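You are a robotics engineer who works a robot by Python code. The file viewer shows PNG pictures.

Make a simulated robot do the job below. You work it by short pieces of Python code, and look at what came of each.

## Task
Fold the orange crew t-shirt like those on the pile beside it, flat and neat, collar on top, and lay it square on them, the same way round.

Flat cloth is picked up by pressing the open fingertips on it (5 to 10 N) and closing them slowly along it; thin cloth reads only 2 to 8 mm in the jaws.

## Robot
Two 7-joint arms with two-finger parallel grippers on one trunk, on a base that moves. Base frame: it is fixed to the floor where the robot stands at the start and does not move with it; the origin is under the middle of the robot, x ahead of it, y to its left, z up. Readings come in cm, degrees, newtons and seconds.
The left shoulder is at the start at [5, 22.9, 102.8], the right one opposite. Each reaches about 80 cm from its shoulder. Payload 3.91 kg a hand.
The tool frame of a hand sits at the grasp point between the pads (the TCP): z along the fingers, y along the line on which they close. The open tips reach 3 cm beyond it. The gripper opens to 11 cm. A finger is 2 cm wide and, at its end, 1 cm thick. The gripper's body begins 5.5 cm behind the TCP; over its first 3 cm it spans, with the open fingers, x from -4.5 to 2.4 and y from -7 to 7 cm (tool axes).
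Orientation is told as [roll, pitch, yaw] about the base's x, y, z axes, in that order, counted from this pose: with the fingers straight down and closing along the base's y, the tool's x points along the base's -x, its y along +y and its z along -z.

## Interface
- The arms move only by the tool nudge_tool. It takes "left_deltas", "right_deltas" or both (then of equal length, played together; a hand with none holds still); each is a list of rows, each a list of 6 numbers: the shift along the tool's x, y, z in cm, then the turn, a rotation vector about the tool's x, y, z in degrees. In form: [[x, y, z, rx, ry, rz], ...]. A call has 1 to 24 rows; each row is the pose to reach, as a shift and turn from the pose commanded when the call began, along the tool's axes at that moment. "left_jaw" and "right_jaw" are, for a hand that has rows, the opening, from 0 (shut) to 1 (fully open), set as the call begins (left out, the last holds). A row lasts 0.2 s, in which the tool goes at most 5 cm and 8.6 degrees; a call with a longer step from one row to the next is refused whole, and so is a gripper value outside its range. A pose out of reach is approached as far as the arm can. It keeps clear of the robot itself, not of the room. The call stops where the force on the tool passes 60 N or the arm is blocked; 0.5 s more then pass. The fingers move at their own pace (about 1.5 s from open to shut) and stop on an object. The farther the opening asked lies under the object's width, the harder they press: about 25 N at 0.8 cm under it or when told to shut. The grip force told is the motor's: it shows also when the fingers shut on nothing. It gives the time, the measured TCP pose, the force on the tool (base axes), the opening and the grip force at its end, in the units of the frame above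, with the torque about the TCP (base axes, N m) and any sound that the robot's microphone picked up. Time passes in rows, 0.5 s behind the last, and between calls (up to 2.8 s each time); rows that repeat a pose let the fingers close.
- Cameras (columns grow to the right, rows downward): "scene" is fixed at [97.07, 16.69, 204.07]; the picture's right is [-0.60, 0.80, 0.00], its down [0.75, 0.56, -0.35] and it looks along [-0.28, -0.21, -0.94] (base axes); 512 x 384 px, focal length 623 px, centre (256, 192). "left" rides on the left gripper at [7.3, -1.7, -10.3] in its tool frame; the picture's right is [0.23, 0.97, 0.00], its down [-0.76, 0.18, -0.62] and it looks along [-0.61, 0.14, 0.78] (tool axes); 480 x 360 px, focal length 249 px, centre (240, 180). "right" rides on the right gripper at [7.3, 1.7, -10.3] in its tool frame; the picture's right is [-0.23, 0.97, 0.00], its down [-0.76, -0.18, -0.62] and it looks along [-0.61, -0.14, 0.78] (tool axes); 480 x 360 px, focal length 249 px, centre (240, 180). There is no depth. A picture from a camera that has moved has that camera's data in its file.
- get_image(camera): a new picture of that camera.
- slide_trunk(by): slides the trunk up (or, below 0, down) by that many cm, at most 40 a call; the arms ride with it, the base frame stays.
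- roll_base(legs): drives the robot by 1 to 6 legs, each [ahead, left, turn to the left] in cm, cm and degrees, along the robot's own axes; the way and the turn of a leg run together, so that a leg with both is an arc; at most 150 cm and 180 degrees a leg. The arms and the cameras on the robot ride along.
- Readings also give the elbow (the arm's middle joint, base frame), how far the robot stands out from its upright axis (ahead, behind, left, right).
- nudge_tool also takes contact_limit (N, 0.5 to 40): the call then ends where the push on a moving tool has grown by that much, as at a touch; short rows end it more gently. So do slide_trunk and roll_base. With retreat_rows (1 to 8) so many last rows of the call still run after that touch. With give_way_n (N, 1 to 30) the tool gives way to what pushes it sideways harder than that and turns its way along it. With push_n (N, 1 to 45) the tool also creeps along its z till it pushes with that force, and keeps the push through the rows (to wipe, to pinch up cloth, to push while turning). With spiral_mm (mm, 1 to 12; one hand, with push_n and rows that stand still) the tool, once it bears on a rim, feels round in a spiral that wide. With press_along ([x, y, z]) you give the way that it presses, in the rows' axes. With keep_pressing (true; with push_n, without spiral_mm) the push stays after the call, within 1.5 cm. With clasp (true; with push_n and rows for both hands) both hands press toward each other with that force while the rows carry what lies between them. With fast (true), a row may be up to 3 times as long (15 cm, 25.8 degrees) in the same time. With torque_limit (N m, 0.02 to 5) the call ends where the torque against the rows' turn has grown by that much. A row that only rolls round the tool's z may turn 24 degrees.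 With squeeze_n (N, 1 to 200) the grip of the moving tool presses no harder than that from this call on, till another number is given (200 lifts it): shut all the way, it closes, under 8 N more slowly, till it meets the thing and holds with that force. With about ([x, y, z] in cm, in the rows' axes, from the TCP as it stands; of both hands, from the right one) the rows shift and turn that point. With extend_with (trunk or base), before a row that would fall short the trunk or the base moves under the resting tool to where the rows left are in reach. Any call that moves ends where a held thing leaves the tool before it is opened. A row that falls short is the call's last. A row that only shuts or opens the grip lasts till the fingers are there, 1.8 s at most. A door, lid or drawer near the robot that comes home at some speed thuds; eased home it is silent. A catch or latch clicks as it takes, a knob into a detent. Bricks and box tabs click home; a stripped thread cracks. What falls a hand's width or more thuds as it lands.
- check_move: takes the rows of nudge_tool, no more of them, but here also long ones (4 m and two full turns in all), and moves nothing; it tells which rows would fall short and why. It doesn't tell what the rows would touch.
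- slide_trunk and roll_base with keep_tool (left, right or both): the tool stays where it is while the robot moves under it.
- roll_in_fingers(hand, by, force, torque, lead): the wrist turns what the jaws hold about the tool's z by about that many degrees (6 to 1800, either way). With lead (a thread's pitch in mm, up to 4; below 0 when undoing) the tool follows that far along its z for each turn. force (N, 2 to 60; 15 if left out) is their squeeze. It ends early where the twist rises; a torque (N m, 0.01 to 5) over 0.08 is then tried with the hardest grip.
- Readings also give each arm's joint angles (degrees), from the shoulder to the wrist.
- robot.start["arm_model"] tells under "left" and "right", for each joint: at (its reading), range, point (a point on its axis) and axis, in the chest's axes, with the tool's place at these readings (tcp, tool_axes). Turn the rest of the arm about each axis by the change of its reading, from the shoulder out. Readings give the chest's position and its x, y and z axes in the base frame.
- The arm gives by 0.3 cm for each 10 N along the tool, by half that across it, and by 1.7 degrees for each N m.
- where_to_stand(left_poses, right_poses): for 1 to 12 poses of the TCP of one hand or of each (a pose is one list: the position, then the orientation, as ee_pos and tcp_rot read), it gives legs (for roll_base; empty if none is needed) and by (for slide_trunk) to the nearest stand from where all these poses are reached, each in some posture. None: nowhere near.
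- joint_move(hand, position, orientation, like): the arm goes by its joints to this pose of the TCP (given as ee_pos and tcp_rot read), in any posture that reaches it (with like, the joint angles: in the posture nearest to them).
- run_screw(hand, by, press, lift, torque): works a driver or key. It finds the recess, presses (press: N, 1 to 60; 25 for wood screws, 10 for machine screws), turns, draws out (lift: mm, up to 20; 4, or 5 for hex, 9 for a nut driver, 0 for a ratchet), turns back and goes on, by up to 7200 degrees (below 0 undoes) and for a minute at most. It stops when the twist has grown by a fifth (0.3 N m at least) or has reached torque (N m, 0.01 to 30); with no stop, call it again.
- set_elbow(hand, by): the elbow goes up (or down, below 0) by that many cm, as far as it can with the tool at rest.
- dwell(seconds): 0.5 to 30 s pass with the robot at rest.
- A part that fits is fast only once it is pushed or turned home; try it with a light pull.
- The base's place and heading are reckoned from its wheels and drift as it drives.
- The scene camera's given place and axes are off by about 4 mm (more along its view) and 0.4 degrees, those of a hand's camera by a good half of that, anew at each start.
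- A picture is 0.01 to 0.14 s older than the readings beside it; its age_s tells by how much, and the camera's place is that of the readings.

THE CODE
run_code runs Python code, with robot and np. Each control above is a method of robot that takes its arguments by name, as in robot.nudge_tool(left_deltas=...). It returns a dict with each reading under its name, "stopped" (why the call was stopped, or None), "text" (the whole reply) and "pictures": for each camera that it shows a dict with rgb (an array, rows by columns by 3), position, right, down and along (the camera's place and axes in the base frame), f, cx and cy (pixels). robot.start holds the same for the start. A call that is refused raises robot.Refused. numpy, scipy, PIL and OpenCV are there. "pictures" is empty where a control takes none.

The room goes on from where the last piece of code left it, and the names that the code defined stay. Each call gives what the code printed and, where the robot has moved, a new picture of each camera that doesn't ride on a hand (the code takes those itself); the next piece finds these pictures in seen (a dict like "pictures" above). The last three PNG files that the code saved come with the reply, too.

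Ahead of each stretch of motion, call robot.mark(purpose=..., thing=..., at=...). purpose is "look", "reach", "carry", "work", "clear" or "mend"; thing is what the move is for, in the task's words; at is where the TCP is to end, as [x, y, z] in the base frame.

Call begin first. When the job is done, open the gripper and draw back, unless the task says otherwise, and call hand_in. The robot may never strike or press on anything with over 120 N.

Request:
begin()

```text
The code runs in /workdir/runs/start0.
t: 0.0
left_ee_pos: [47.73, 15.47, 111.16]
left_tcp_rot: [-0.1, 0.2, -0.5]
left_contact_force: [0.0, 0.0, 0.0]
left_ft_torque: [0.0, 0.0, 0.0]
left_opening: 11.0
left_gripper_force: 0.1
left_joint angles: [141.5, 22.5, -123.2, 73.3, -43.4, 97.1, -141.1]
left_elbow: [24.1, 33.2, 125.09]
right_ee_pos: [39.39, -13.54, 110.78]
right_tcp_rot: [0.3, -0.1, -0.5]
right_contact_force: [0.0, 0.0, 0.0]
right_ft_torque: [0.0, 0.0, 0.0]
right_opening: 11.0
right_gripper_force: 0.1
right_joint angles: [143.7, 31.4, -111.4, 93.7, -45.2, 97.2, -123.1]
right_elbow: [21.81, -37.53, 124.49]
trunk travel left (down, up): [-24.8, 25.5]
robot x, y, heading: [0.22, -0.23, 0.1]
stands out: [53.0, 30.0, 41.0, 44.0]
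chest position: [0.01, -0.01, 102.81]
chest axes: [[1.0, 0.0, 0.0], [0.0, 1.0, 0.0], [0.0, 0.0, 1.0]]
at 0 s; pictures: scene
```

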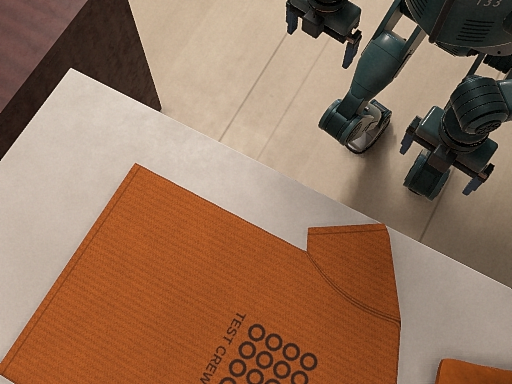

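```python
from PIL import Image
import json
print(robot.start.keys())
print(robot.start['arm_model'])
def grab(cam,name=None,scale=2):
    r=robot.get_image(camera=cam)
    p=r['pictures'][cam]
    im=Image.fromarray(p['rgb'])
    if name: im.resize((im.width*scale,im.height*scale),Image.LANCZOS).save(name)
    return p
pl=grab('left','l0.png'); pr=grab('right','r0.png'); ps=grab('scene','s0.png')
for p in (pl,pr,ps): print({k:v for k,v in p.items() if k!='rgb'})
```

```text
dict_keys(['stopped', 'text', 't', 'left_ee_pos', 'left_tcp_rot', 'left_contact_force', 'left_ft_torque', 'left_opening', 'left_gripper_force', 'left_joint angles', 'left_elbow', 'right_ee_pos', 'right_tcp_rot', 'right_contact_force', 'right_ft_torque', 'right_opening', 'right_gripper_force', 'right_joint angles', 'right_elbow', 'trunk travel left (down, up)', 'robot x, y, heading', 'stands out', 'chest position', 'chest axes', 'pictures', 'arm_model'])
{'left': {'at': [141.55, 22.53, -123.21, 73.34, -43.42, 97.12, -141.06], 'range': [[-66.0, 170.0], [-23.0, 147.0], [-147.0, 147.0], [2.0, 144.0], [-164.0, 164.0], [-115.0, 115.0], [-172.0, 172.0]], 'point': [[5.0, 16.46, 0.0], [5.0, 22.9, 0.0], [10.34, 26.46, 6.73], [24.06, 33.23, 22.25], [32.16, 28.36, 24.85], [47.8, 15.49, 27.33], [47.78, 15.49, 21.83]], 'axis': [[0.0, -1.0, 0.0], [-0.7831, 0.0, 0.6218], [-0.5744, -0.3831, -0.7234], [0.5247, 0.5059, -0.6846], [-0.7666, 0.6305, -0.1216], [0.6356, 0.772, -0.0033], [0.0039, 0.001, 1.0]], 'slides': [False, False, False, False, False, False, False], 'tcp': [47.73, 15.47, 8.33], 'tool_axes': [[-1.0, 0.0091, 0.0039], [0.0091, 1.0, -0.0011], [-0.0039, -0.001, -1.0]]}, 'right': {'at': [143.69, 31.44, -111.43, 93.7, -45.24, 97.22, -123.1], 'range': [[-66.0, 170.0], [-23.0, 147.0], [-147.0, 147.0], [2.0, 144.0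], [-164.0, 164.0], [-115.0, 115.0], [-172.0, 172.0]], 'point': [[5.0, -16.46, 0.0], [5.0, -22.9, 0.0], [9.7, -27.75, 6.39], [21.82, -37.48, 21.66], [28.17, -30.49, 24.31], [39.35, -13.64, 26.96], [39.36, -13.61, 21.46]], 'axis': [[0.0, -1.0, 0.0], [0.8059, 0.0, -0.5921], [0.5052, -0.5217, 0.6875], [-0.6373, 0.3117, 0.7048], [0.5482, 0.8262, 0.1302], [-0.8333, 0.5528, 0.0012], [0.0016, 0.0045, -1.0]], 'slides': [False, False, False, False, False, False, False], 'tcp': [39.38, -13.55, 7.97], 'tool_axes': [[-1.0, 0.008, -0.0016], [0.008, 1.0, 0.0045], [0.0016, 0.0045, -1.0]]}}
{'position': array([ 40.46,  13.86, 121.49]), 'right': array([-0.218 ,  0.976 ,  0.0016]), 'down': array([0.7662, 0.1701, 0.6198]), 'along': array([ 0.6045,  0.1364, -0.7847]), 'f': 249.1, 'cx': 240.0, 'cy': 180.0, 'age_s': 0.11}
{'position': array([ 32.04, -11.85, 120.99]), 'right': array([0.2354, 0.9719, 0.0062]), 'down': array([ 0.7595, -0.1879,  0.6229]), 'along': array([ 0.6065, -0.142 , -0.7823]), 'f': 249.1, 'cx': 240.0, 'cy': 180.0, 'age_s': 0.109}
{'position': array([ 97.07,  16.69, 204.07]), 'right': array([-0.5996,  0.8003,  0.    ]), 'down': array([ 0.7492,  0.5613, -0.3517]), 'along': array([-0.2814, -0.2109, -0.9361]), 'f': 622.9, 'cx': 256.0, 'cy': 192.0, 'age_s': 0.112}
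at 0 s; pictures: l0.png, r0.png, s0.png
```

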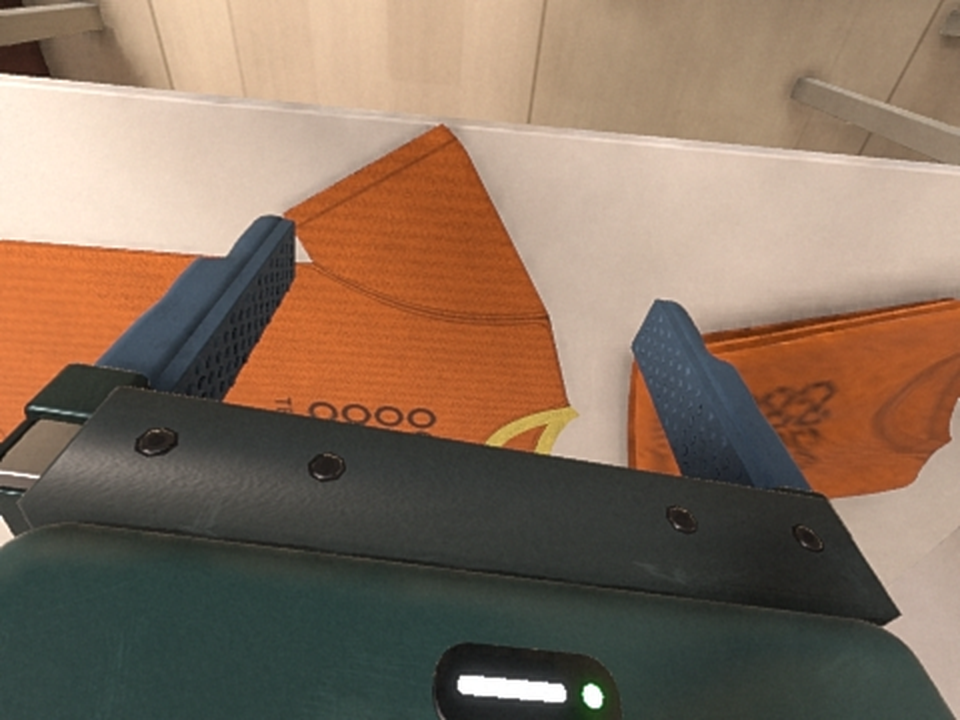

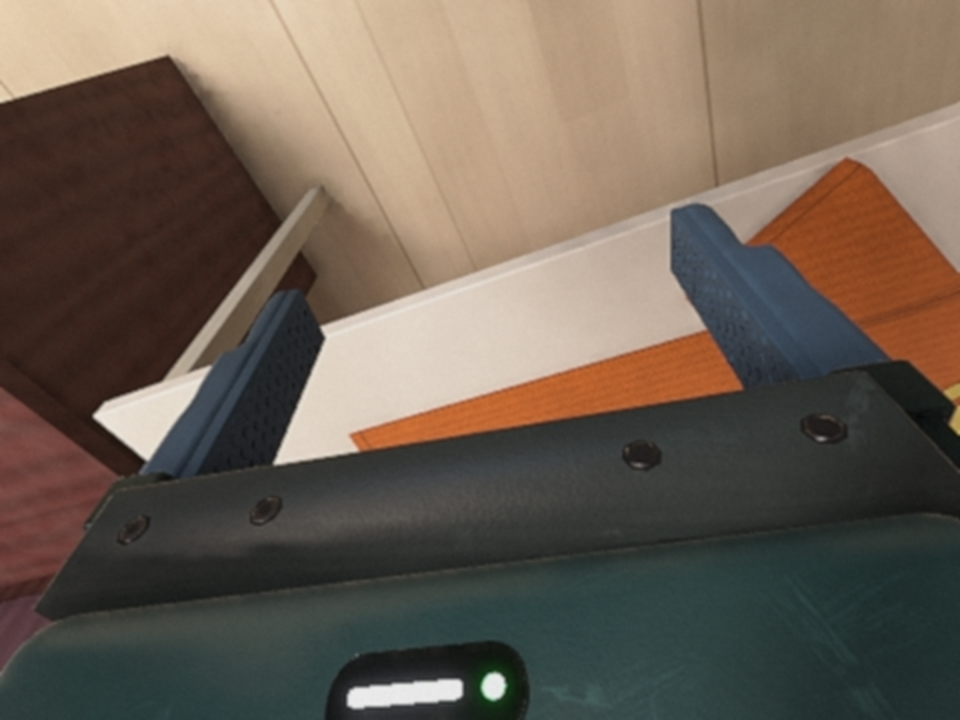

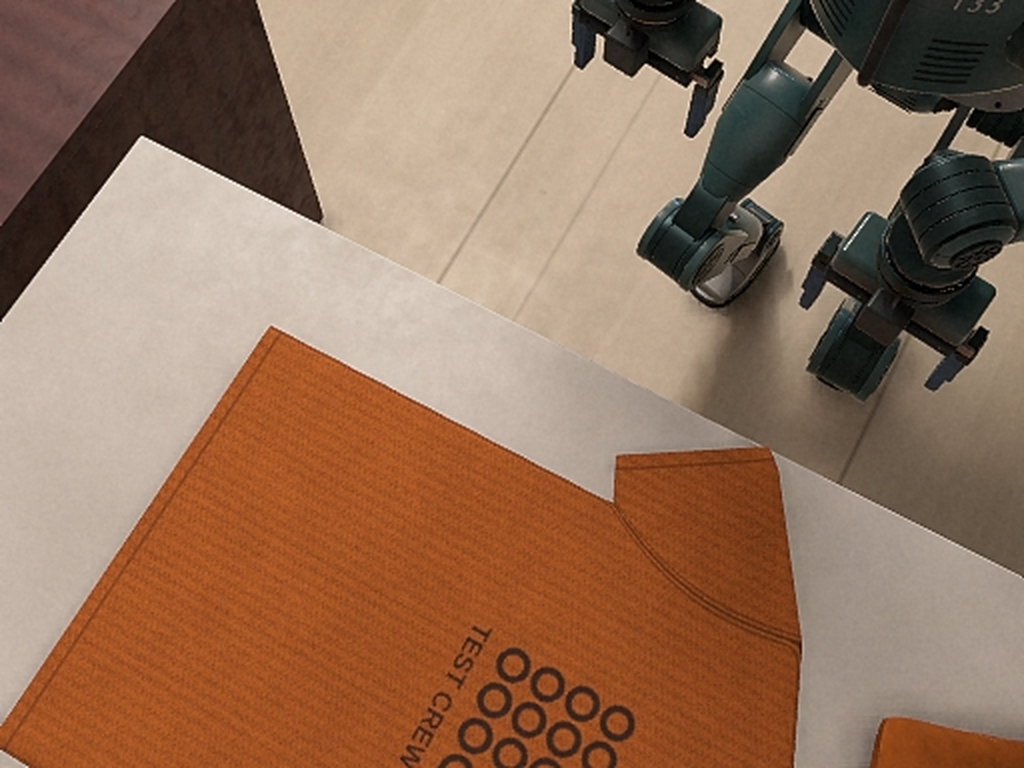

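```python
import cv2
def ray(p,u,v):
    d=np.array(p['along'])+np.array(p['right'])*(u-p['cx'])/p['f']+np.array(p['down'])*(v-p['cy'])/p['f']
    return np.array(p['position'],float),d/np.linalg.norm(d)
def tri(obs):
    A=np.zeros((3,3));b=np.zeros(3)
    for p,u,v in obs:
        o,d=ray(p,u,v);M=np.eye(3)-np.outer(d,d);A+=M;b+=M@o
    X=np.linalg.solve(A,b)
    return X.round(2),[round(float(np.linalg.norm(np.cross(X-ray(*o)[0],ray(*o)[1]))),2) for o in obs]
def onz(p,u,v,z):
    o,d=ray(p,u,v);return o+d*(z-o[2])/d[2]
def proj(p,X):
    X=np.array(X,float)-p['position'];z=X@p['along']
    return np.stack([p['cx']+p['f']*(X@p['right'])/z,p['cy']+p['f']*(X@p['down'])/z],-1)
print(tri([(ps,772/2,447/2),(pl,443/2,125/2),(pr,850/2,158/2)]))
print(tri([(ps,272/2,326/2),(pr,350/2,434/2)]))
print(tri([(ps,141/2,136/2),(pr,103/2,403/2)]))
print(tri([(ps,801/2,645/2),(pl,550/2,320/2)]))
print(tri([(ps,613/2,503/2),(pl,311/2,262/2)]))
```

```text
(array([50.03, 13.79, 81.44]), [0.97, 0.54, 0.47])
(array([ 70.11, -36.04,  80.9 ]), [0.32, 0.32])
(array([ 60.73, -64.31,  78.39]), [0.38, 0.38])
(array([65.18, 27.21, 81.06]), [0.75, 0.75])
(array([64.11,  4.32, 80.94]), [0.65, 0.65])
at 0 s; pictures: none, as the robot has not moved
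```

```python
def ortho(p,z,xr=(35,135),yr=(-70,90),s=6,name=None,grid=10):
    # image up = +x, image left = +y
    xs=np.arange(xr[1],xr[0],-1/s); ys=np.arange(yr[1],yr[0],-1/s)
    X,Y=np.meshgrid(xs,ys,indexing='ij')
    P=np.stack([X,Y,np.full_like(X,z)],-1)
    uv=proj(p,P).astype(np.float32)
    back=((P-p['position'])@p['along'])<=0.5
    uv[back]=-10
    im=cv2.remap(np.ascontiguousarray(p['rgb']),uv[...,0],uv[...,1],cv2.INTER_CUBIC)
    if grid:
        ov=im.copy()
        for x in range(int(np.ceil(xr[0]/grid)*grid),int(xr[1])+1,grid):
            r=int(round((xr[1]-x)*s)); cv2.line(ov,(0,r),(im.shape[1],r),(0,255,255),1); cv2.putText(im,str(x),(2,r-2),0,0.4,(0,0,255),1); cv2.putText(ov,str(x),(2,r-2),0,0.4,(0,0,255),1)
        for y in range(int(np.ceil(yr[0]/grid)*grid),int(yr[1])+1,grid):
            c=int(round((yr[1]-y)*s)); cv2.line(ov,(c,0),(c,im.shape[0]),(0,255,255),1); cv2.putText(im,str(y),(c+2,12),0,0.4,(0,0,255),1); cv2.putText(ov,str(y),(c+2,12),0,0.4,(0,0,255),1)
        im=cv2.addWeighted(im,0.7,ov,0.3,0)
    if name: Image.fromarray(im).save(name)
    return im
ortho(ps,80.7,name='os.png');ortho(pl,80.7,name='ol.png');ortho(pr,80.7,name='or.png')
```

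```text
at 0 s; pictures: os.png, ol.png, or.png
```

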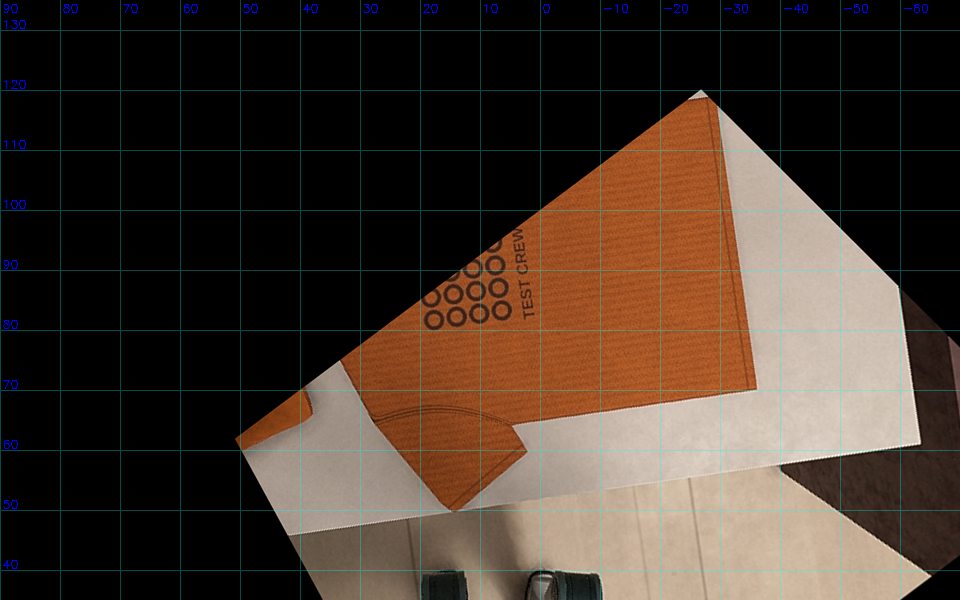

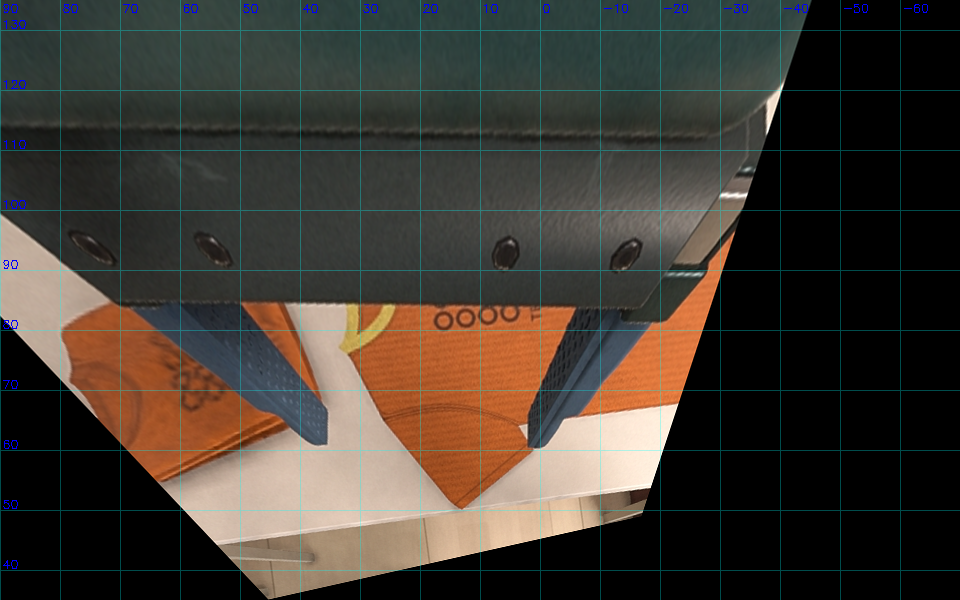

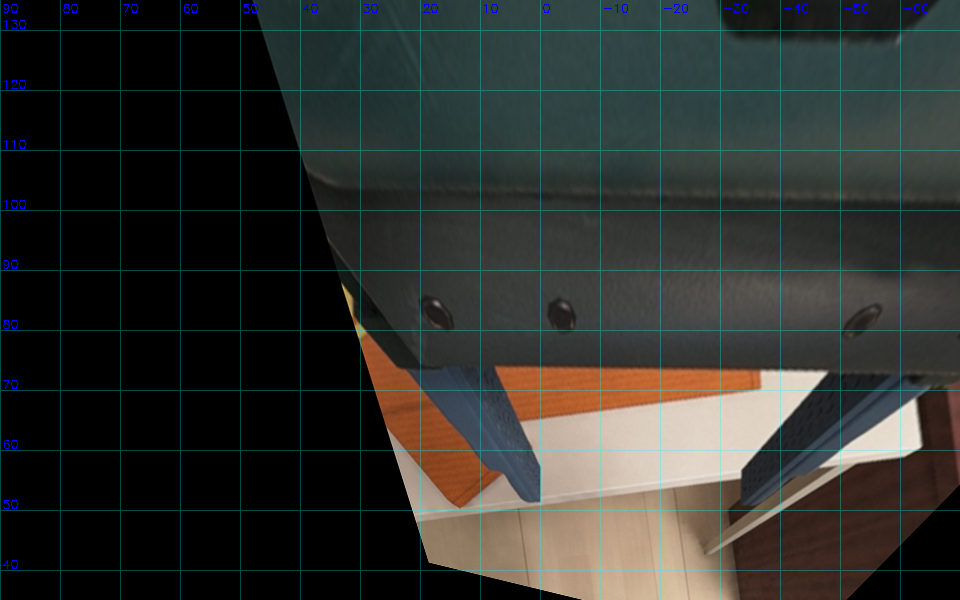

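```python
from scipy.spatial.transform import Rotation as Rot, Slerp
R0=np.diag([-1.,1,-1])
def RM(rpy): return Rot.from_euler('xyz',rpy,degrees=True).as_matrix()@R0
def RPY(R): return Rot.from_matrix(R@R0.T).as_euler('xyz',degrees=True)
S=dict(robot.start)
def upd(r):
    for k,v in r.items():
        if k not in('pictures',): S[k]=v
    return r
def pose(h): return np.array(S[h+'_ee_pos'],float),RM(S[h+'_tcp_rot'])
def torows(h,poses,base=None):
    p0,Ra=base if base is not None else pose(h)
    return [[float(x) for x in np.r_[Ra.T@(np.array(p)-p0),Rot.from_matrix(Ra.T@R).as_rotvec(degrees=True)]] for p,R in poses]
def interp(p0,Ra,p1,Rb,n,ease=True):
    sl=Slerp([0,1],Rot.from_matrix([Ra,Rb]));out=[]
    for i in range(1,n+1):
        t=i/n
        if ease: t=0.5*t+0.5*(t*t*(3-2*t))
        out.append((np.array(p0)+(np.array(p1)-np.array(p0))*t,sl(t).as_matrix()))
    return out
def show(r):
    print('stopped:',r.get('stopped'),'t',r.get('t'))
    for h in('left','right'):
        if h+'_ee_pos' in r: print(h,r[h+'_ee_pos'],r[h+'_tcp_rot'],'F',r[h+'_contact_force'],'open',r[h+'_opening'],'gf',r[h+'_gripper_force'],'q',r[h+'_joint angles'],'elb',r[h+'_elbow'])
    print('base',r.get('robot x, y, heading'),'chest',r.get('chest position'),'out',r.get('stands out'))
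AM=robot.start['arm_model']
def fk(h,q):
    m=AM[h];T=np.eye(4);pts=[]
    for i in range(7):
        a=np.array(m['axis'][i]);a=a/np.linalg.norm(a);c=np.array(m['point'][i])
        pts.append((T@np.r_[c,1])[:3])
        Rj=Rot.from_rotvec(a*np.radians(q[i]-m['at'][i])).as_matrix()
        Tj=np.eye(4);Tj[:3,:3]=Rj;Tj[:3,3]=c-Rj@c;T=T@Tj
    return (T@np.r_[m['tcp'],1])[:3],T[:3,:3]@np.array(m['tool_axes']).T,np.array(pts)
from scipy.optimize import least_squares
def ik(h,p,R,q0):
    rg=np.array(AM[h]['range'])
    def f(q):
        a,b,_=fk(h,q);return np.r_[a-p,Rot.from_matrix(b@R.T).as_rotvec(degrees=True)*0.5,(q-q0)*0.002]
    s=least_squares(f,np.clip(q0,rg[:,0]+1,rg[:,1]-1),bounds=(rg[:,0],rg[:,1]))
    return s.x,np.linalg.norm(f(s.x)[:6])
for h,sg in(('left',1),('right',-1)):
  for yaw in(90,-90):
    tgt=np.array([52,sg*32,84.]);R=RM([0,0,yaw])
    r=robot.check_move(**{h+'_deltas':torows(h,[(tgt+[0,0,25],R),(tgt,R)])})
    print(h,yaw,r['text'])
    q,e=ik(h,tgt-[0,0,102.8],R,np.array(S[h+'_joint angles']));print(q.round(),round(e,2),fk(h,q)[2][3].round()+[0,0,102.8])
for nm,(u,v) in dict(wheelR=(715,265),wheelL=(850,355),knee=(770,90),chestfront=(858,80),chestbot=(930,105)).items():
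    print(nm,[onz(ps,u/2,v/2,z).round(0).tolist() for z in(10,40,60,80,100)])
c=Image.fromarray(pl['rgb']).crop((220,130,480,270));c.resize((1300,700),Image.BICUBIC).save('c.png')
c=Image.fromarray(ps['rgb']).crop((270,0,512,220));c.resize((242*4,880),Image.BICUBIC).save('d.png')
```

```text
left 90 every row is in reach
[ 125.   39. -147.   84.  -57.   63.  -66.] 0.0 [ 26.   41.  115.8]
left -90 left hand would fall short: row 1, 2 (row 1: joint 6, 7 at its end (1 is at the shoulder); short by 10.6 cm and 55.0 degrees; another posture of the arm reaches the last pose; with extend_with the robot looks for a place from which the rows are in reach)
[ 124.   39. -147.  118. -110.   51. -172.] 17.76 [ 27.   41.  115.8]
right 90 right hand would fall short: row 1, 2 (row 1: joint 6, 7 at its end (1 is at the shoulder); short by 11.9 cm and 48.0 degrees; another posture of the arm reaches the last pose; with extend_with the robot looks for a place from which the rows are in reach)
[ 124.   39. -147.  118. -110.   51. -172.] 17.76 [ 27.  -41.  115.8]
right -90 every row is in reach
[ 122.   42. -142.   84.  -61.   66.  -64.] 0.0 [ 26.  -43.  113.8]
wheelR [[0.0, -12.0, 10.0], [15.0, -8.0, 40.0], [25.0, -5.0, 60.0], [35.0, -2.0, 80.0], [45.0, 1.0, 100.0]]
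wheelL [[1.0, 15.0, 10.0], [15.0, 15.0, 40.0], [25.0, 16.0, 60.0], [35.0, 16.0, 80.0], [45.0, 16.0, 100.0]]
knee [[-35.0, -24.0, 10.0], [-15.0, -17.0, 40.0], [-1.0, -13.0, 60.0], [12.0, -9.0, 80.0], [26.0, -5.0, 100.0]]
chestfront [[-47.0, -12.0, 10.0], [-25.0, -8.0, 40.0], [-10.0, -5.0, 60.0], [5.0, -2.0, 80.0], [20.0, 1.0, 100.0]]
chestbot [[-50.0, 1.0, 10.0], [-27.0, 4.0, 40.0], [-12.0, 5.0, 60.0], [3.0, 7.0, 80.0], [18.0, 8.0, 100.0]]
at 0 s; pictures: scene, c.png, d.png
```

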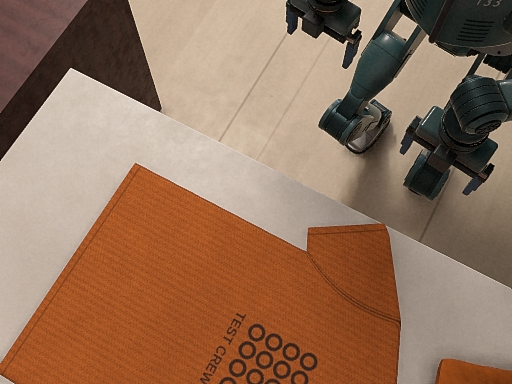

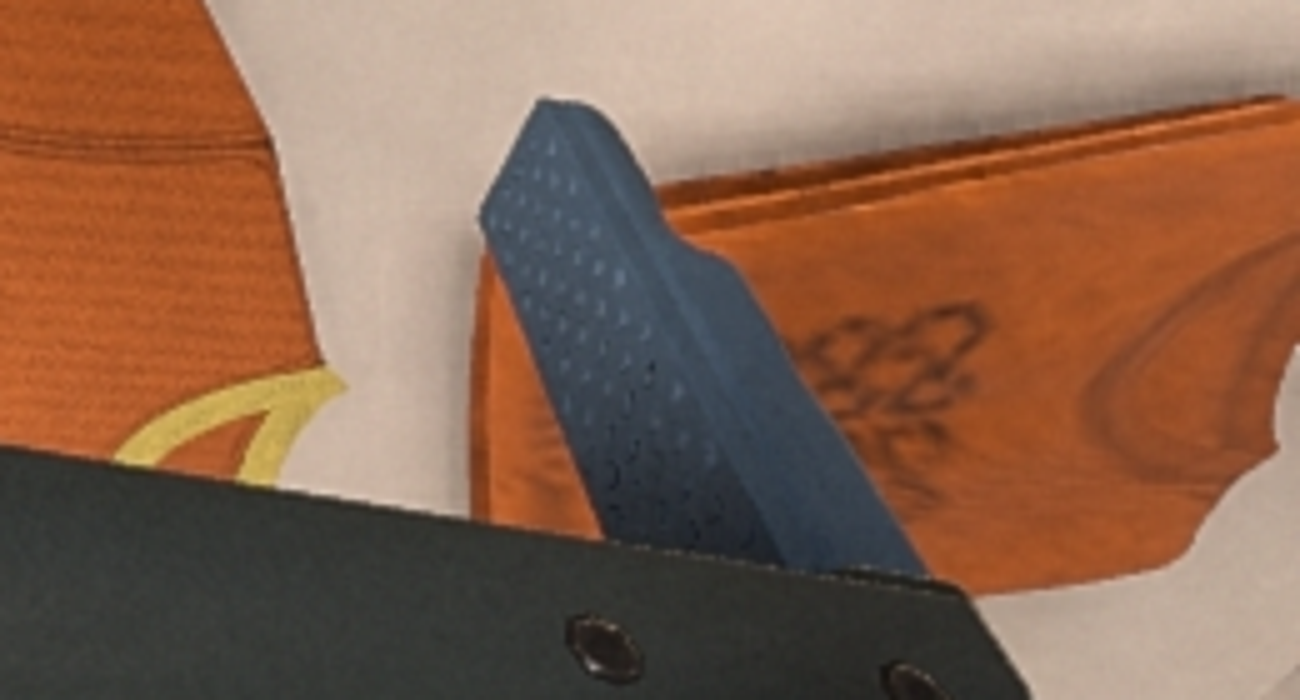

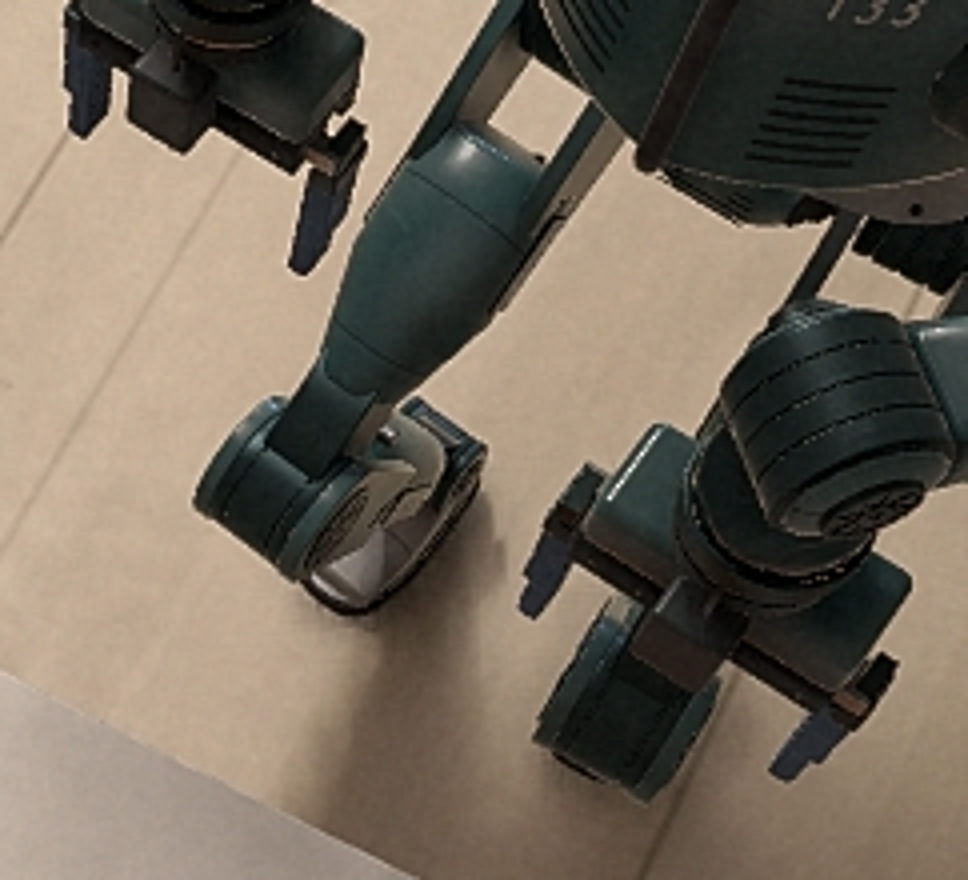

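```python
print('cabinet floor corner',onz(ps,322/2,220/2,0).round(),onz(pr,168/2,57/2,0).round(),onz(pr,316/2,274/2,0).round(),'table legs',onz(pr,320/2,190/2,0).round(),onz(pl,800/2,88/2,0).round())
def go(L=None,R=None,**kw):
    a={}
    if L is not None: a['left_deltas']=torows('left',L,kw.pop('Lb',None))
    if R is not None: a['right_deltas']=torows('right',R,kw.pop('Rb',None))
    r=upd(robot.nudge_tool(**a,**kw));show(r);return r
def chk(L=None,R=None):
    a={}
    if L is not None: a['left_deltas']=torows('left',L)
    if R is not None: a['right_deltas']=torows('right',R)
    t=robot.check_move(**a)['text'];print(t);return t
L=interp(*pose('left'),[54,32,120],RM([0,-10,80]),14)
R=interp(*pose('right'),[50,-32,106],RM([0,0,-90]),14)
t=chk(L,R)
if 'every row' in t:
    robot.mark(purpose='look',thing='pile of folded t-shirts',at=[54,32,120])
    go(L,R,right_jaw=0.45)
    pl1=grab('left','l1.png');ortho(pl1,84,xr=(35,110),yr=(10,100),s=10,name='ol.png',grid=5)
```

```text
cabinet floor corner [ 31. -77.  -0.] [ 32. -78.   0.] [ 86. -70.   0.] table legs [ 65. -59.   0.] [45. 86.  0.]
every row is in reach
stopped: None t 3.4
left [53.96, 32.0, 120.06] [-0.2, -10.0, 79.8] F [0.1, 0.3, 0.4] open 11.0 gf 0.0 q [136.2, 12.0, -146.1, 23.1, -46.0, 115.0, -103.6] elb [27.39, 28.31, 123.62]
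right [49.94, -32.0, 106.02] [-0.1, 0.2, -90.0] F [0.1, 0.3, 0.0] open 4.99 gf 0.1 q [138.6, 41.2, -128.7, 74.3, -56.0, 97.1, -66.9] elb [22.1, -42.09, 120.18]
base [0.22, -0.23, 0.1] chest [-0.01, 0.0, 102.72] out [61.0, 30.0, 36.0, 49.0]
at 3 s; pictures: scene, l1.png, ol.png
```

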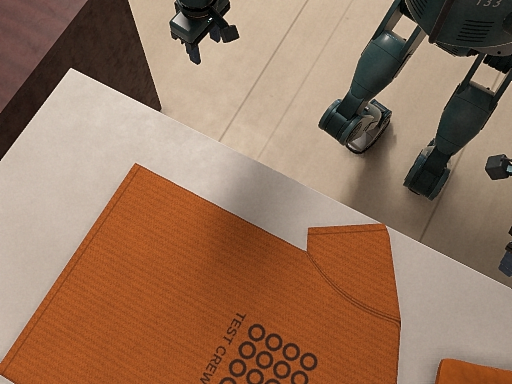

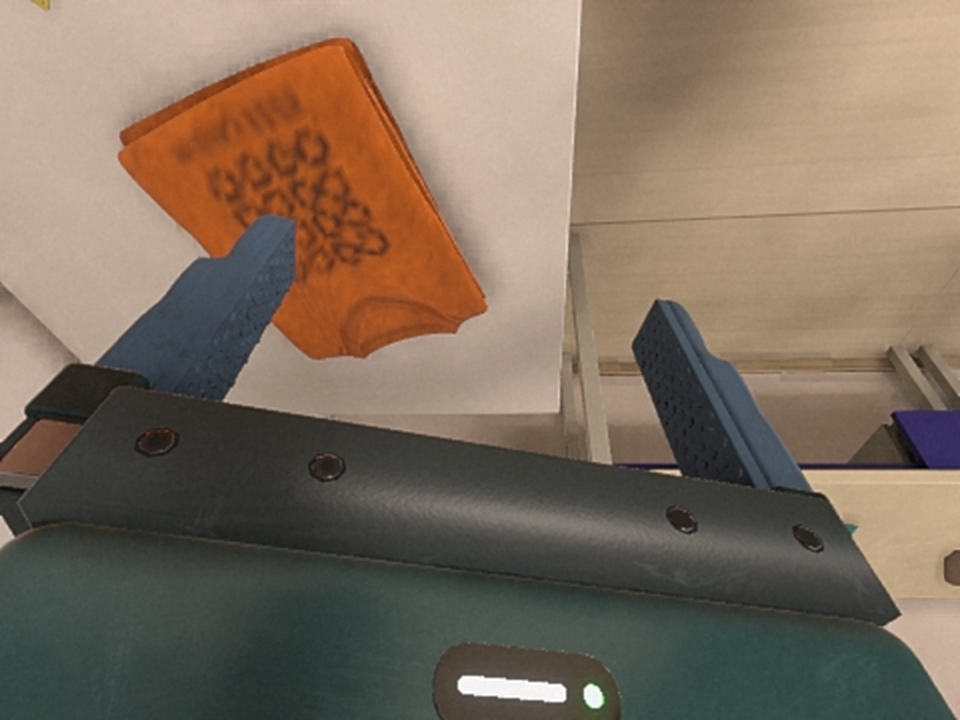

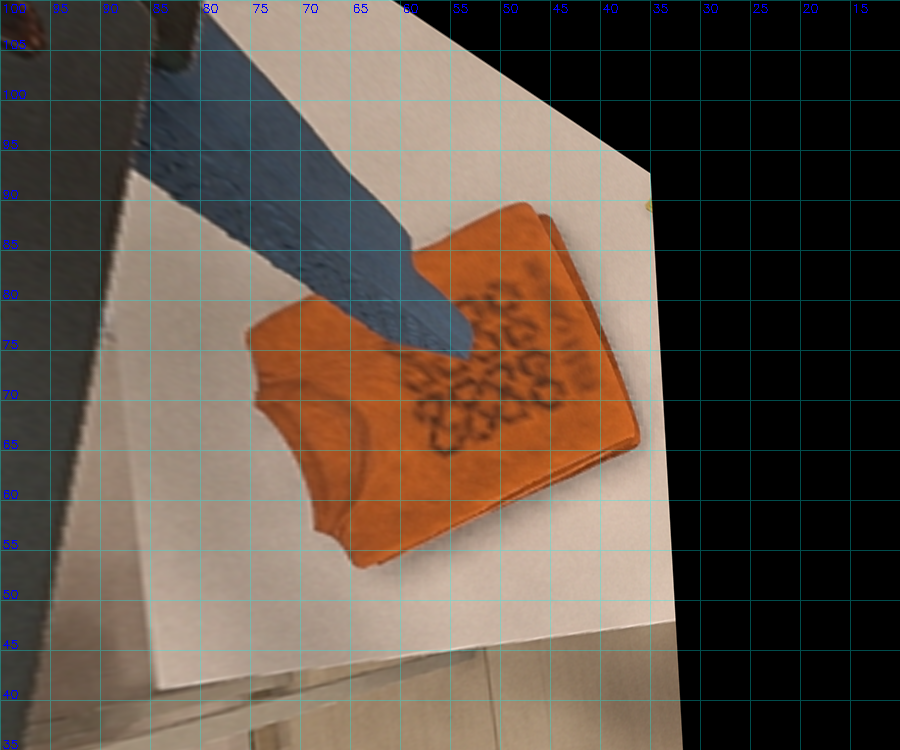

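```python
ZT=80.7
pr1=grab('right','r1.png')
a=onz(ps,272/2,326/2,ZT);b=onz(ps,613/2,503/2,ZT);c=onz(ps,1/2,722/2,ZT)
print(a,b,np.degrees(np.arctan2(a[0]-b[0],b[1]-a[1])))
e1=onz(ps,141/2,136/2,ZT);e2=onz(ps,1023/2,575/2,ZT);print(e1,e2,np.degrees(np.arctan2(e1[0]-e2[0],e2[1]-e1[1])))
e3=onz(pl1,560/2,412/2,ZT);e4=onz(pl1,581/2,2/2,ZT);print(e3,e4,np.degrees(np.arctan2(e4[0]-e3[0],e3[1]-e4[1])))
TH=np.radians(8.3);EV=np.array([np.cos(TH),np.sin(TH),0]);EU=np.array([-np.sin(TH),np.cos(TH),0]);EZ=np.array([0,0,1.])
def W(v,u,z): return v*EV+u*EU+z*EZ
def VU(p): p=np.array(p,float);return np.array([p@EV,p@EU,p[2]])
for x in(a,b,e1,e2,e3,e4): print(VU(x).round(1))
tg=W(23,-12.5,0);print(tg)
```

```text
[ 70.13932825 -35.78573209  80.7       ] [64.18895933  4.93411895 80.7       ] 8.313756479329388
[ 61.17649548 -63.21708037  80.7       ] [45.66951899 42.03905802 80.7       ] 8.380875252336795
[39.82050561 88.86229086 80.7       ] [47.44028188 33.37763106 80.7       ] 7.81958560099208
[ 64.2 -45.5  80.7]
[64.2 -4.4 80.7]
[ 51.4 -71.4  80.7]
[51.3 35.  80.7]
[52.2 82.2 80.7]
[51.8 26.2 80.7]
[24.56354566 -9.04887974  0.        ]
at 3 s; pictures: r1.png
```

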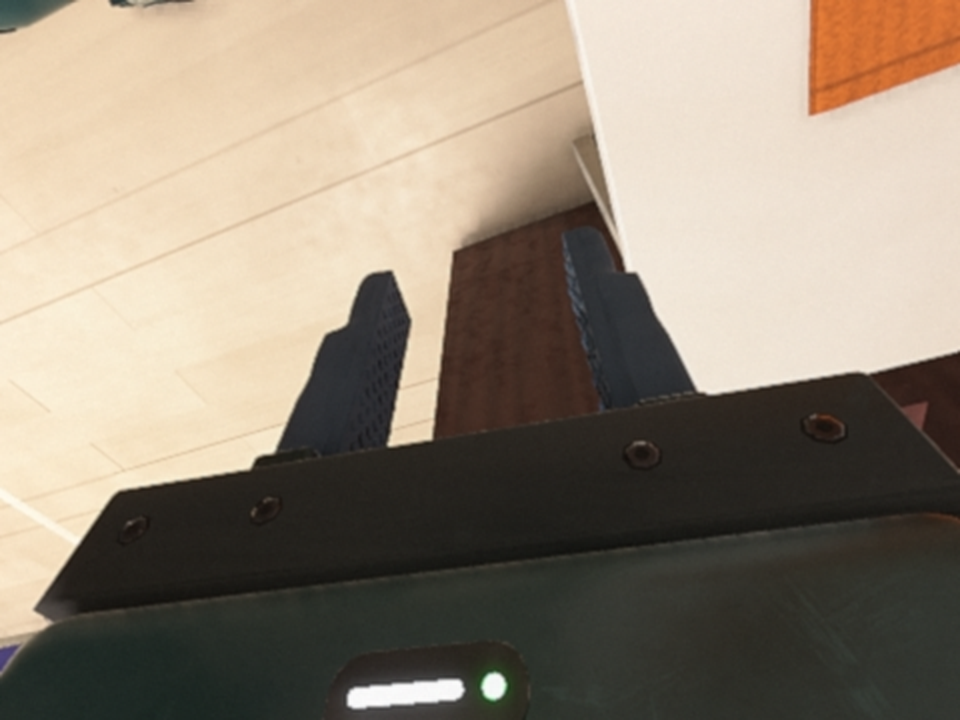

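```python
def RT(yaw,tilt):  # in robot/table frame; tilt>0: fingers point away from robot
    return Rot.from_euler('y',-tilt,degrees=True).as_matrix()@RM([0,0,yaw])
def ikm(h,p,R,q0):
    rg=np.array(AM[h]['range']);mid=rg.mean(1);hw=(rg[:,1]-rg[:,0])/2
    def f(q):
        a,b,_=fk(h,q);return np.r_[(a-p)*3,Rot.from_matrix(b@R.T).as_rotvec(degrees=True)*1.5,0.3*((q-mid)/hw)**5,(q-q0)*0.0005]
    s=least_squares(f,np.clip(q0,rg[:,0]+1,rg[:,1]-1),bounds=(rg[:,0],rg[:,1]))
    return s.x,np.linalg.norm(f(s.x)[:6])/3,np.min(hw-abs(s.x-mid))
for cz in(102.8,110,118):
    print('chest',cz);q=np.array([125,39,-140,84,-57,63,-66.])
    for x,z,t in[(53,84,0),(52,100,0),(48,113,0),(42,105,15),(36,92,30),(31,84,45),(57,84,0),(45,100,0),(33,111,0),(45,98,-15),(57,84,-35),(62,86,-35)]:
        q,e,m=ikm('left',np.array([x,31,z-cz]),RT(90,t),q);print((x,z,t),q.round(),round(e,1),round(m),(fk('left',q)[2][3]+[0,0,cz]).round())
```

```text
chest 102.8
(53, 84, 0) [  99.   49. -103.   82.  -83.   84.  -58.] 0.0 31 [ 27.  45. 106.]
(52, 100, 0) [ 124.   45. -114.   77.  -68.   96.  -62.] 0.0 19 [ 25.  43. 115.]
(48, 113, 0) [ 142.   39. -123.   69.  -55.  107.  -66.] 0.0 8 [ 21.  41. 122.]
(42, 105, 15) [ 136.   64. -106.  108.  -74.   97.  -47.] 0.0 18 [ 16.  50. 113.]
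(36, 92, 30) [  98.   89.  -83.  142. -102.   81.  -36.] 0.0 2 [  8.  54. 103.]
(31, 84, 45) [ 142.  121. -147.  144. -130.   66.  -57.] 6.2 0 [-3. 50. 90.]
(57, 84, 0) [  97.   42. -103.   69.  -82.   85.  -64.] 0.0 30 [ 29.  42. 105.]
(45, 100, 0) [ 129.   55. -114.   96.  -68.   98.  -53.] 0.0 17 [ 20.  47. 114.]
(33, 111, 0) [ 154.   62. -115.  106.  -53.  113.  -44.] 0.0 2 [ 13.  49. 117.]
(45, 98, -15) [ 128.   48. -122.   85.  -58.  103.  -59.] 0.0 12 [ 23.  45. 116.]
(57, 84, -35) [  92.   10. -147.   12.  -36.  115.  -95.] 2.1 0 [ 36.  27. 102.]
(62, 86, -35) [  93.    9. -147.    8.  -37.  115.  -95.] 6.3 0 [ 36.  27. 103.]
chest 110
(53, 84, 0) [ 87.  49. -99.  80. -90.  79. -58.] 0.0 36 [ 27.  45. 109.]
(52, 100, 0) [ 113.   49. -109.   82.  -75.   91.  -59.] 0.0 24 [ 25.  45. 118.]
(48, 113, 0) [ 135.   46. -118.   81.  -62.  101.  -60.] 0.0 14 [ 22.  44. 125.]
(42, 105, 15) [ 124.   69. -103.  116.  -82.   91.  -44.] 0.0 24 [ 16.  51. 117.]
(36, 92, 30) [  78.   90.  -83.  143. -119.   70.  -32.] 0.0 1 [  7.  54. 110.]
(31, 84, 45) [ 111.  106. -147.  144. -164.   46.  -24.] 3.2 0 [ -1.  53. 106.]
(57, 84, 0) [ 86.  41. -97.  67. -89.  80. -64.] 0.0 35 [ 29.  42. 108.]
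(45, 100, 0) [ 117.   60. -109.  101.  -76.   92.  -50.] 0.0 23 [ 21.  49. 117.]
(33, 111, 0) [ 144.   69. -112.  117.  -60.  108.  -41.] 0.0 7 [ 13.  51. 120.]
(45, 98, -15) [ 116.   51. -116.   90.  -66.   98.  -56.] 0.0 17 [ 24.  46. 118.]
(57, 84, -35) [  82.   11. -108.    8.  -74.  112.  -94.] 2.7 3 [ 35.  27. 105.]
(62, 86, -35) [  85.   10. -103.    8.  -79.  111.  -94.] 6.6 4 [ 36.  27. 107.]
chest 118
(53, 84, 0) [ 76.  46. -96.  75. -96.  72. -60.] 0.0 43 [ 27.  44. 112.]
(52, 100, 0) [ 100.   51. -102.   85.  -84.   86.  -57.] 0.0 29 [ 26.  46. 121.]
(48, 113, 0) [ 124.   52. -112.   90.  -70.   95.  -55.] 0.0 20 [ 22.  46. 129.]
(42, 105, 15) [106.  73. -97. 121. -93.  84. -42.] 0.0 23 [ 16.  52. 121.]
(36, 92, 30) [  57.   87.  -80.  140. -138.   61.  -24.] 0.0 4 [  8.  54. 116.]
(31, 84, 45) [ -34.   -0.   20.  138. -157.   62. -105.] 0.0 6 [-11.  23.  91.]
(57, 84, 0) [  71.   38.  -84.   60. -100.   78.  -67.] 0.0 37 [ 29.  40. 110.]
(45, 100, 0) [ 101.   62. -102.  104.  -86.   87.  -49.] 0.0 28 [ 21.  49. 121.]
(33, 111, 0) [ 130.   75. -108.  125.  -70.  101.  -40.] 0.0 14 [ 13.  52. 124.]
(45, 98, -15) [ 102.   53. -110.   91.  -74.   92.  -55.] 0.0 23 [ 25.  47. 122.]
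(57, 84, -35) [  75.   11. -107.    8.  -75.  103.  -94.] 4.1 6 [ 35.  27. 110.]
(62, 86, -35) [  78.   10. -102.    8.  -80.  103.  -93.] 7.8 6 [ 35.  26. 111.]
at 3 s; pictures: none, as the robot has not moved
```

```python
def roll_to(v,u,head,**kw):
    x,y,h=S['robot x, y, heading'];tg=W(v,u,0)[:2];d=tg-[x,y];dh=head-h
    a=np.radians(h+dh/2);k=1 if abs(dh)<1e-3 else (np.radians(dh)/2)/np.sin(np.radians(dh)/2)
    leg=[float(k*(d[0]*np.cos(a)+d[1]*np.sin(a))),float(k*(-d[0]*np.sin(a)+d[1]*np.cos(a))),float(dh)]
    print('leg',np.round(leg,1));r=upd(robot.roll_base(legs=[leg],**kw));show(r);return r
robot.mark(purpose='reach',thing='orange crew t-shirt',at=[float(x) for x in W(79,19.5,120)])
r=roll_to(25,-12.5,8.3)
print(VU(list(S['robot x, y, heading'][:2])+[0]))
pl2=grab('left','l2.png');pr2=grab('right','r2.png');ps2=grab('scene')
ortho(pl2,84,xr=(45,120),yr=(10,100),s=10,name='ol.png',grid=5)
```

```text
leg [ 25.6 -10.4   8.2]
stopped: None t 5.6
left [75.24, 30.61, 120.0] [-0.1, -10.0, 87.9] F [0.4, 0.1, 0.0] open 11.0 gf 0.0 q [136.1, 12.0, -146.0, 23.1, -46.1, 115.1, -103.6] elb [49.41, 23.2, 123.61]
right [80.31, -33.3, 105.97] [0.0, -0.2, -81.8] F [-0.1, 0.2, 0.4] open 4.99 gf 0.1 q [138.6, 41.1, -128.8, 74.5, -56.3, 97.1, -66.9] elb [54.12, -47.2, 120.2]
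base [26.42, -9.1, 8.0] chest [26.32, -8.65, 102.71] out [61.0, 30.0, 36.0, 49.0]
[ 24.82962992 -12.81857551   0.        ]
at 6 s; pictures: scene, l2.png, r2.png, ol.png
```

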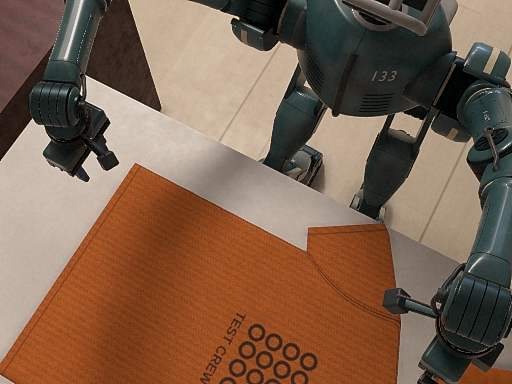

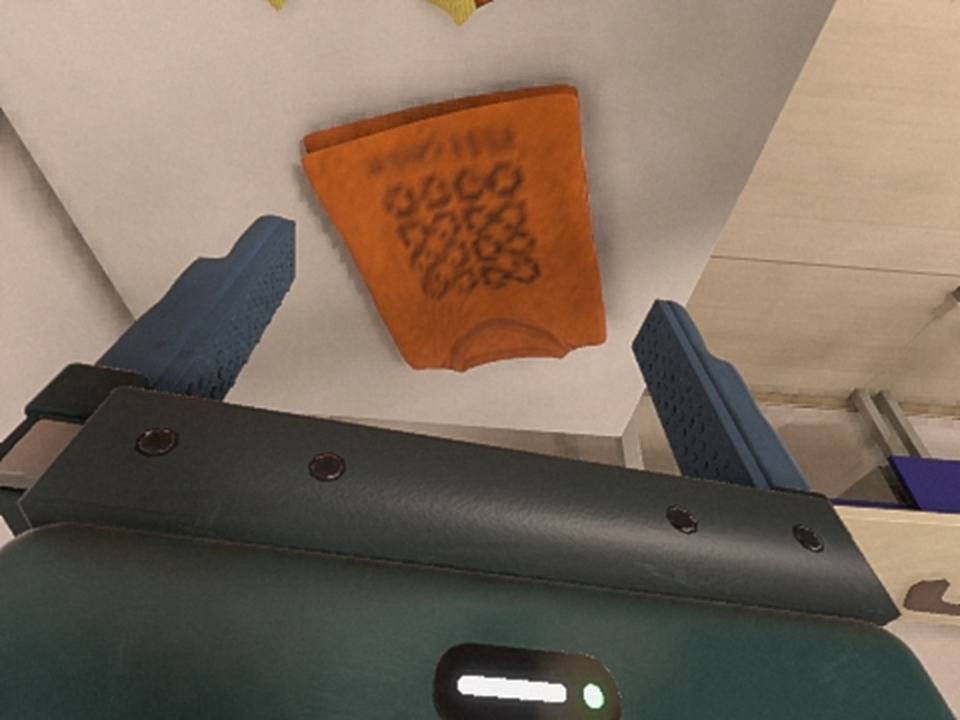

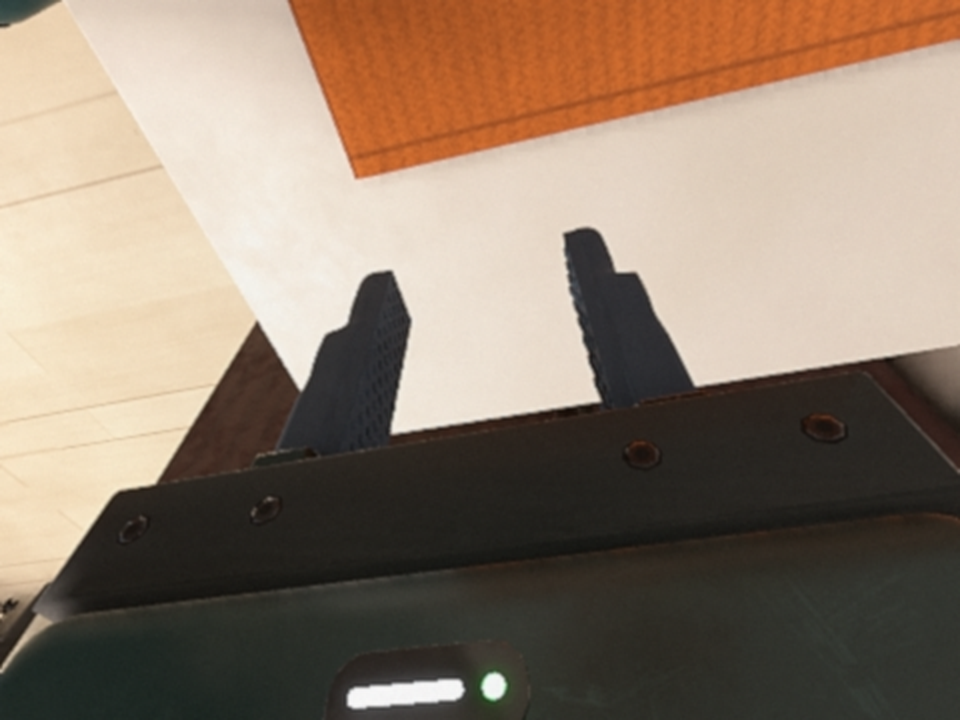

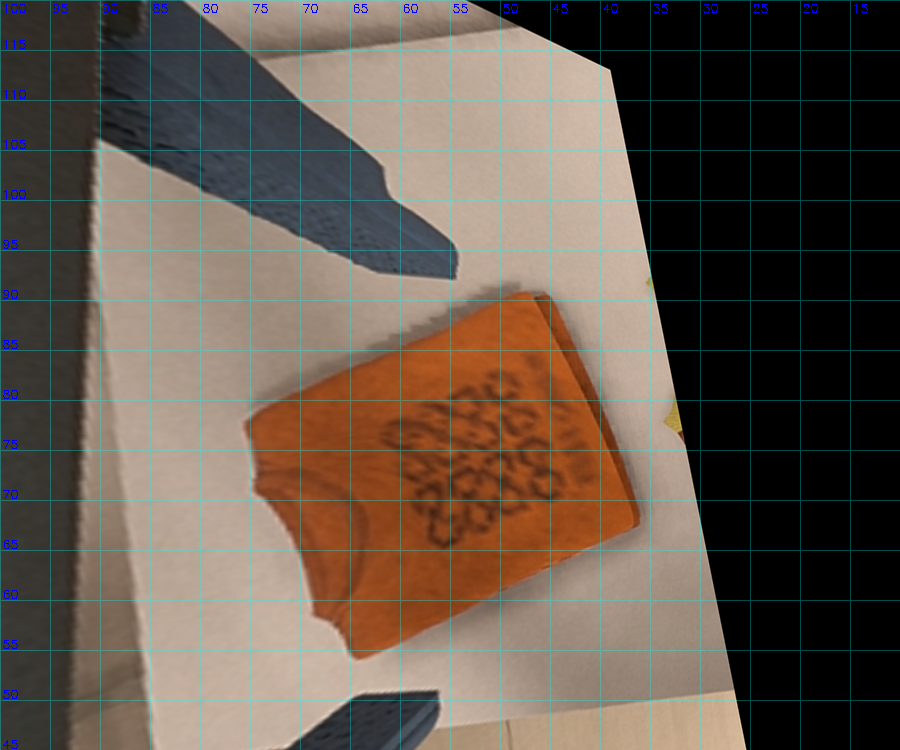

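```python
def T(obs): 
    X,e=tri([(p,u/2,v/2) for p,u,v in obs]);return VU(X).round(1),e
print('table corner',T([(pl1,560,412),(pl2,621,436)]))
print('hem corner',T([(pr1,810,115),(pr2,355,178)]),T([(pr,350,434),(pr1,810,115),(pr2,355,178),(ps,272,326)]))
print('neck far',T([(pl1,48,10),(pl2,278,13)]),'neck near',T([(pl,578,414),(pl2,461,26)]))
print('pile far-right',T([(pl1,118,154),(pl2,302,160)]))
print('pile near-right',T([(pl1,343,42),(pl2,574,93)]),T([(pl1,343,42),(pl2,574,93),(ps,884,720)]))
print('pile near-left',T([(pl1,484,310),(pl2,606,342)]))
print('pile far-left',T([(pl1,313,358),(pl2,413,368)]))
print('pile neck',T([(pl1,366,358),(pl2,460,372)]),T([(pl1,456,333),(pl2,565,358)]))
def orthoT(p,z,vr=(45,130),ur=(-60,80),s=7,name=None,grid=5):
    vs=np.arange(vr[1],vr[0],-1/s); us=np.arange(ur[1],ur[0],-1/s)
    V,U=np.meshgrid(vs,us,indexing='ij')
    P=V[...,None]*EV+U[...,None]*EU+z*EZ
    uv=proj(p,P).astype(np.float32);uv[((P-p['position'])@p['along'])<=0.5]=-10
    im=cv2.remap(np.ascontiguousarray(p['rgb']),uv[...,0]-0.5,uv[...,1]-0.5,cv2.INTER_CUBIC)
    if grid:
        ov=im.copy()
        for x in range(int(np.ceil(vr[0]/grid)*grid),int(vr[1])+1,grid):
            r=int(round((vr[1]-x)*s)); cv2.line(ov,(0,r),(im.shape[1],r),(0,255,255),1)
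            for I in(im,ov): cv2.putText(I,str(x),(2,r-2),0,0.4,(0,60,255),1)
        for y in range(int(np.ceil(ur[0]/grid)*grid),int(ur[1])+1,grid):
            c=int(round((ur[1]-y)*s)); cv2.line(ov,(c,0),(c,im.shape[0]),(0,255,255),1)
            for I in(im,ov): cv2.putText(I,str(y),(c+2,12),0,0.4,(0,60,255),1)
        im=cv2.addWeighted(im,0.78,ov,0.22,0)
    if name: Image.fromarray(im).save(name)
    return im
orthoT(ps,ZT,vr=(45,120),ur=(-55,35),s=11,name='os.png')
orthoT(pl2,ZT,vr=(45,130),ur=(10,90),s=10,name='ol.png')
orthoT(pr2,ZT,vr=(45,110),ur=(-75,-30),s=12,name='or.png');
```

```text
table corner (array([52. , 86.1, 78. ]), [0.1, 0.1])
hem corner (array([ 64.9, -47. ,  80.3]), [0.06, 0.06]) (array([ 64.6, -46.5,  80.5]), [0.04, 0.47, 0.54, 0.93])
neck far (array([97.8, 23.3, 78.7]), [0.13, 0.13]) neck near (array([82. , 22.8, 79.9]), [0.4, 0.4])
pile far-right (array([97.5, 34.9, 81.7]), [0.17, 0.17])
pile near-right (array([71.7, 27.3, 81.3]), [0.15, 0.15]) (array([71.5, 27.4, 81.7]), [0.41, 0.29, 0.63])
pile near-left (array([62.3, 56.6, 83.3]), [0.05, 0.05])
pile far-left (array([88.2, 66.1, 81.7]), [0.07, 0.07])
pile neck (array([81.4, 68.8, 79.7]), [0.1, 0.1]) (array([66.6, 62. , 81.8]), [0.01, 0.01])
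at 6 s; pictures: os.png, ol.png, or.png
```

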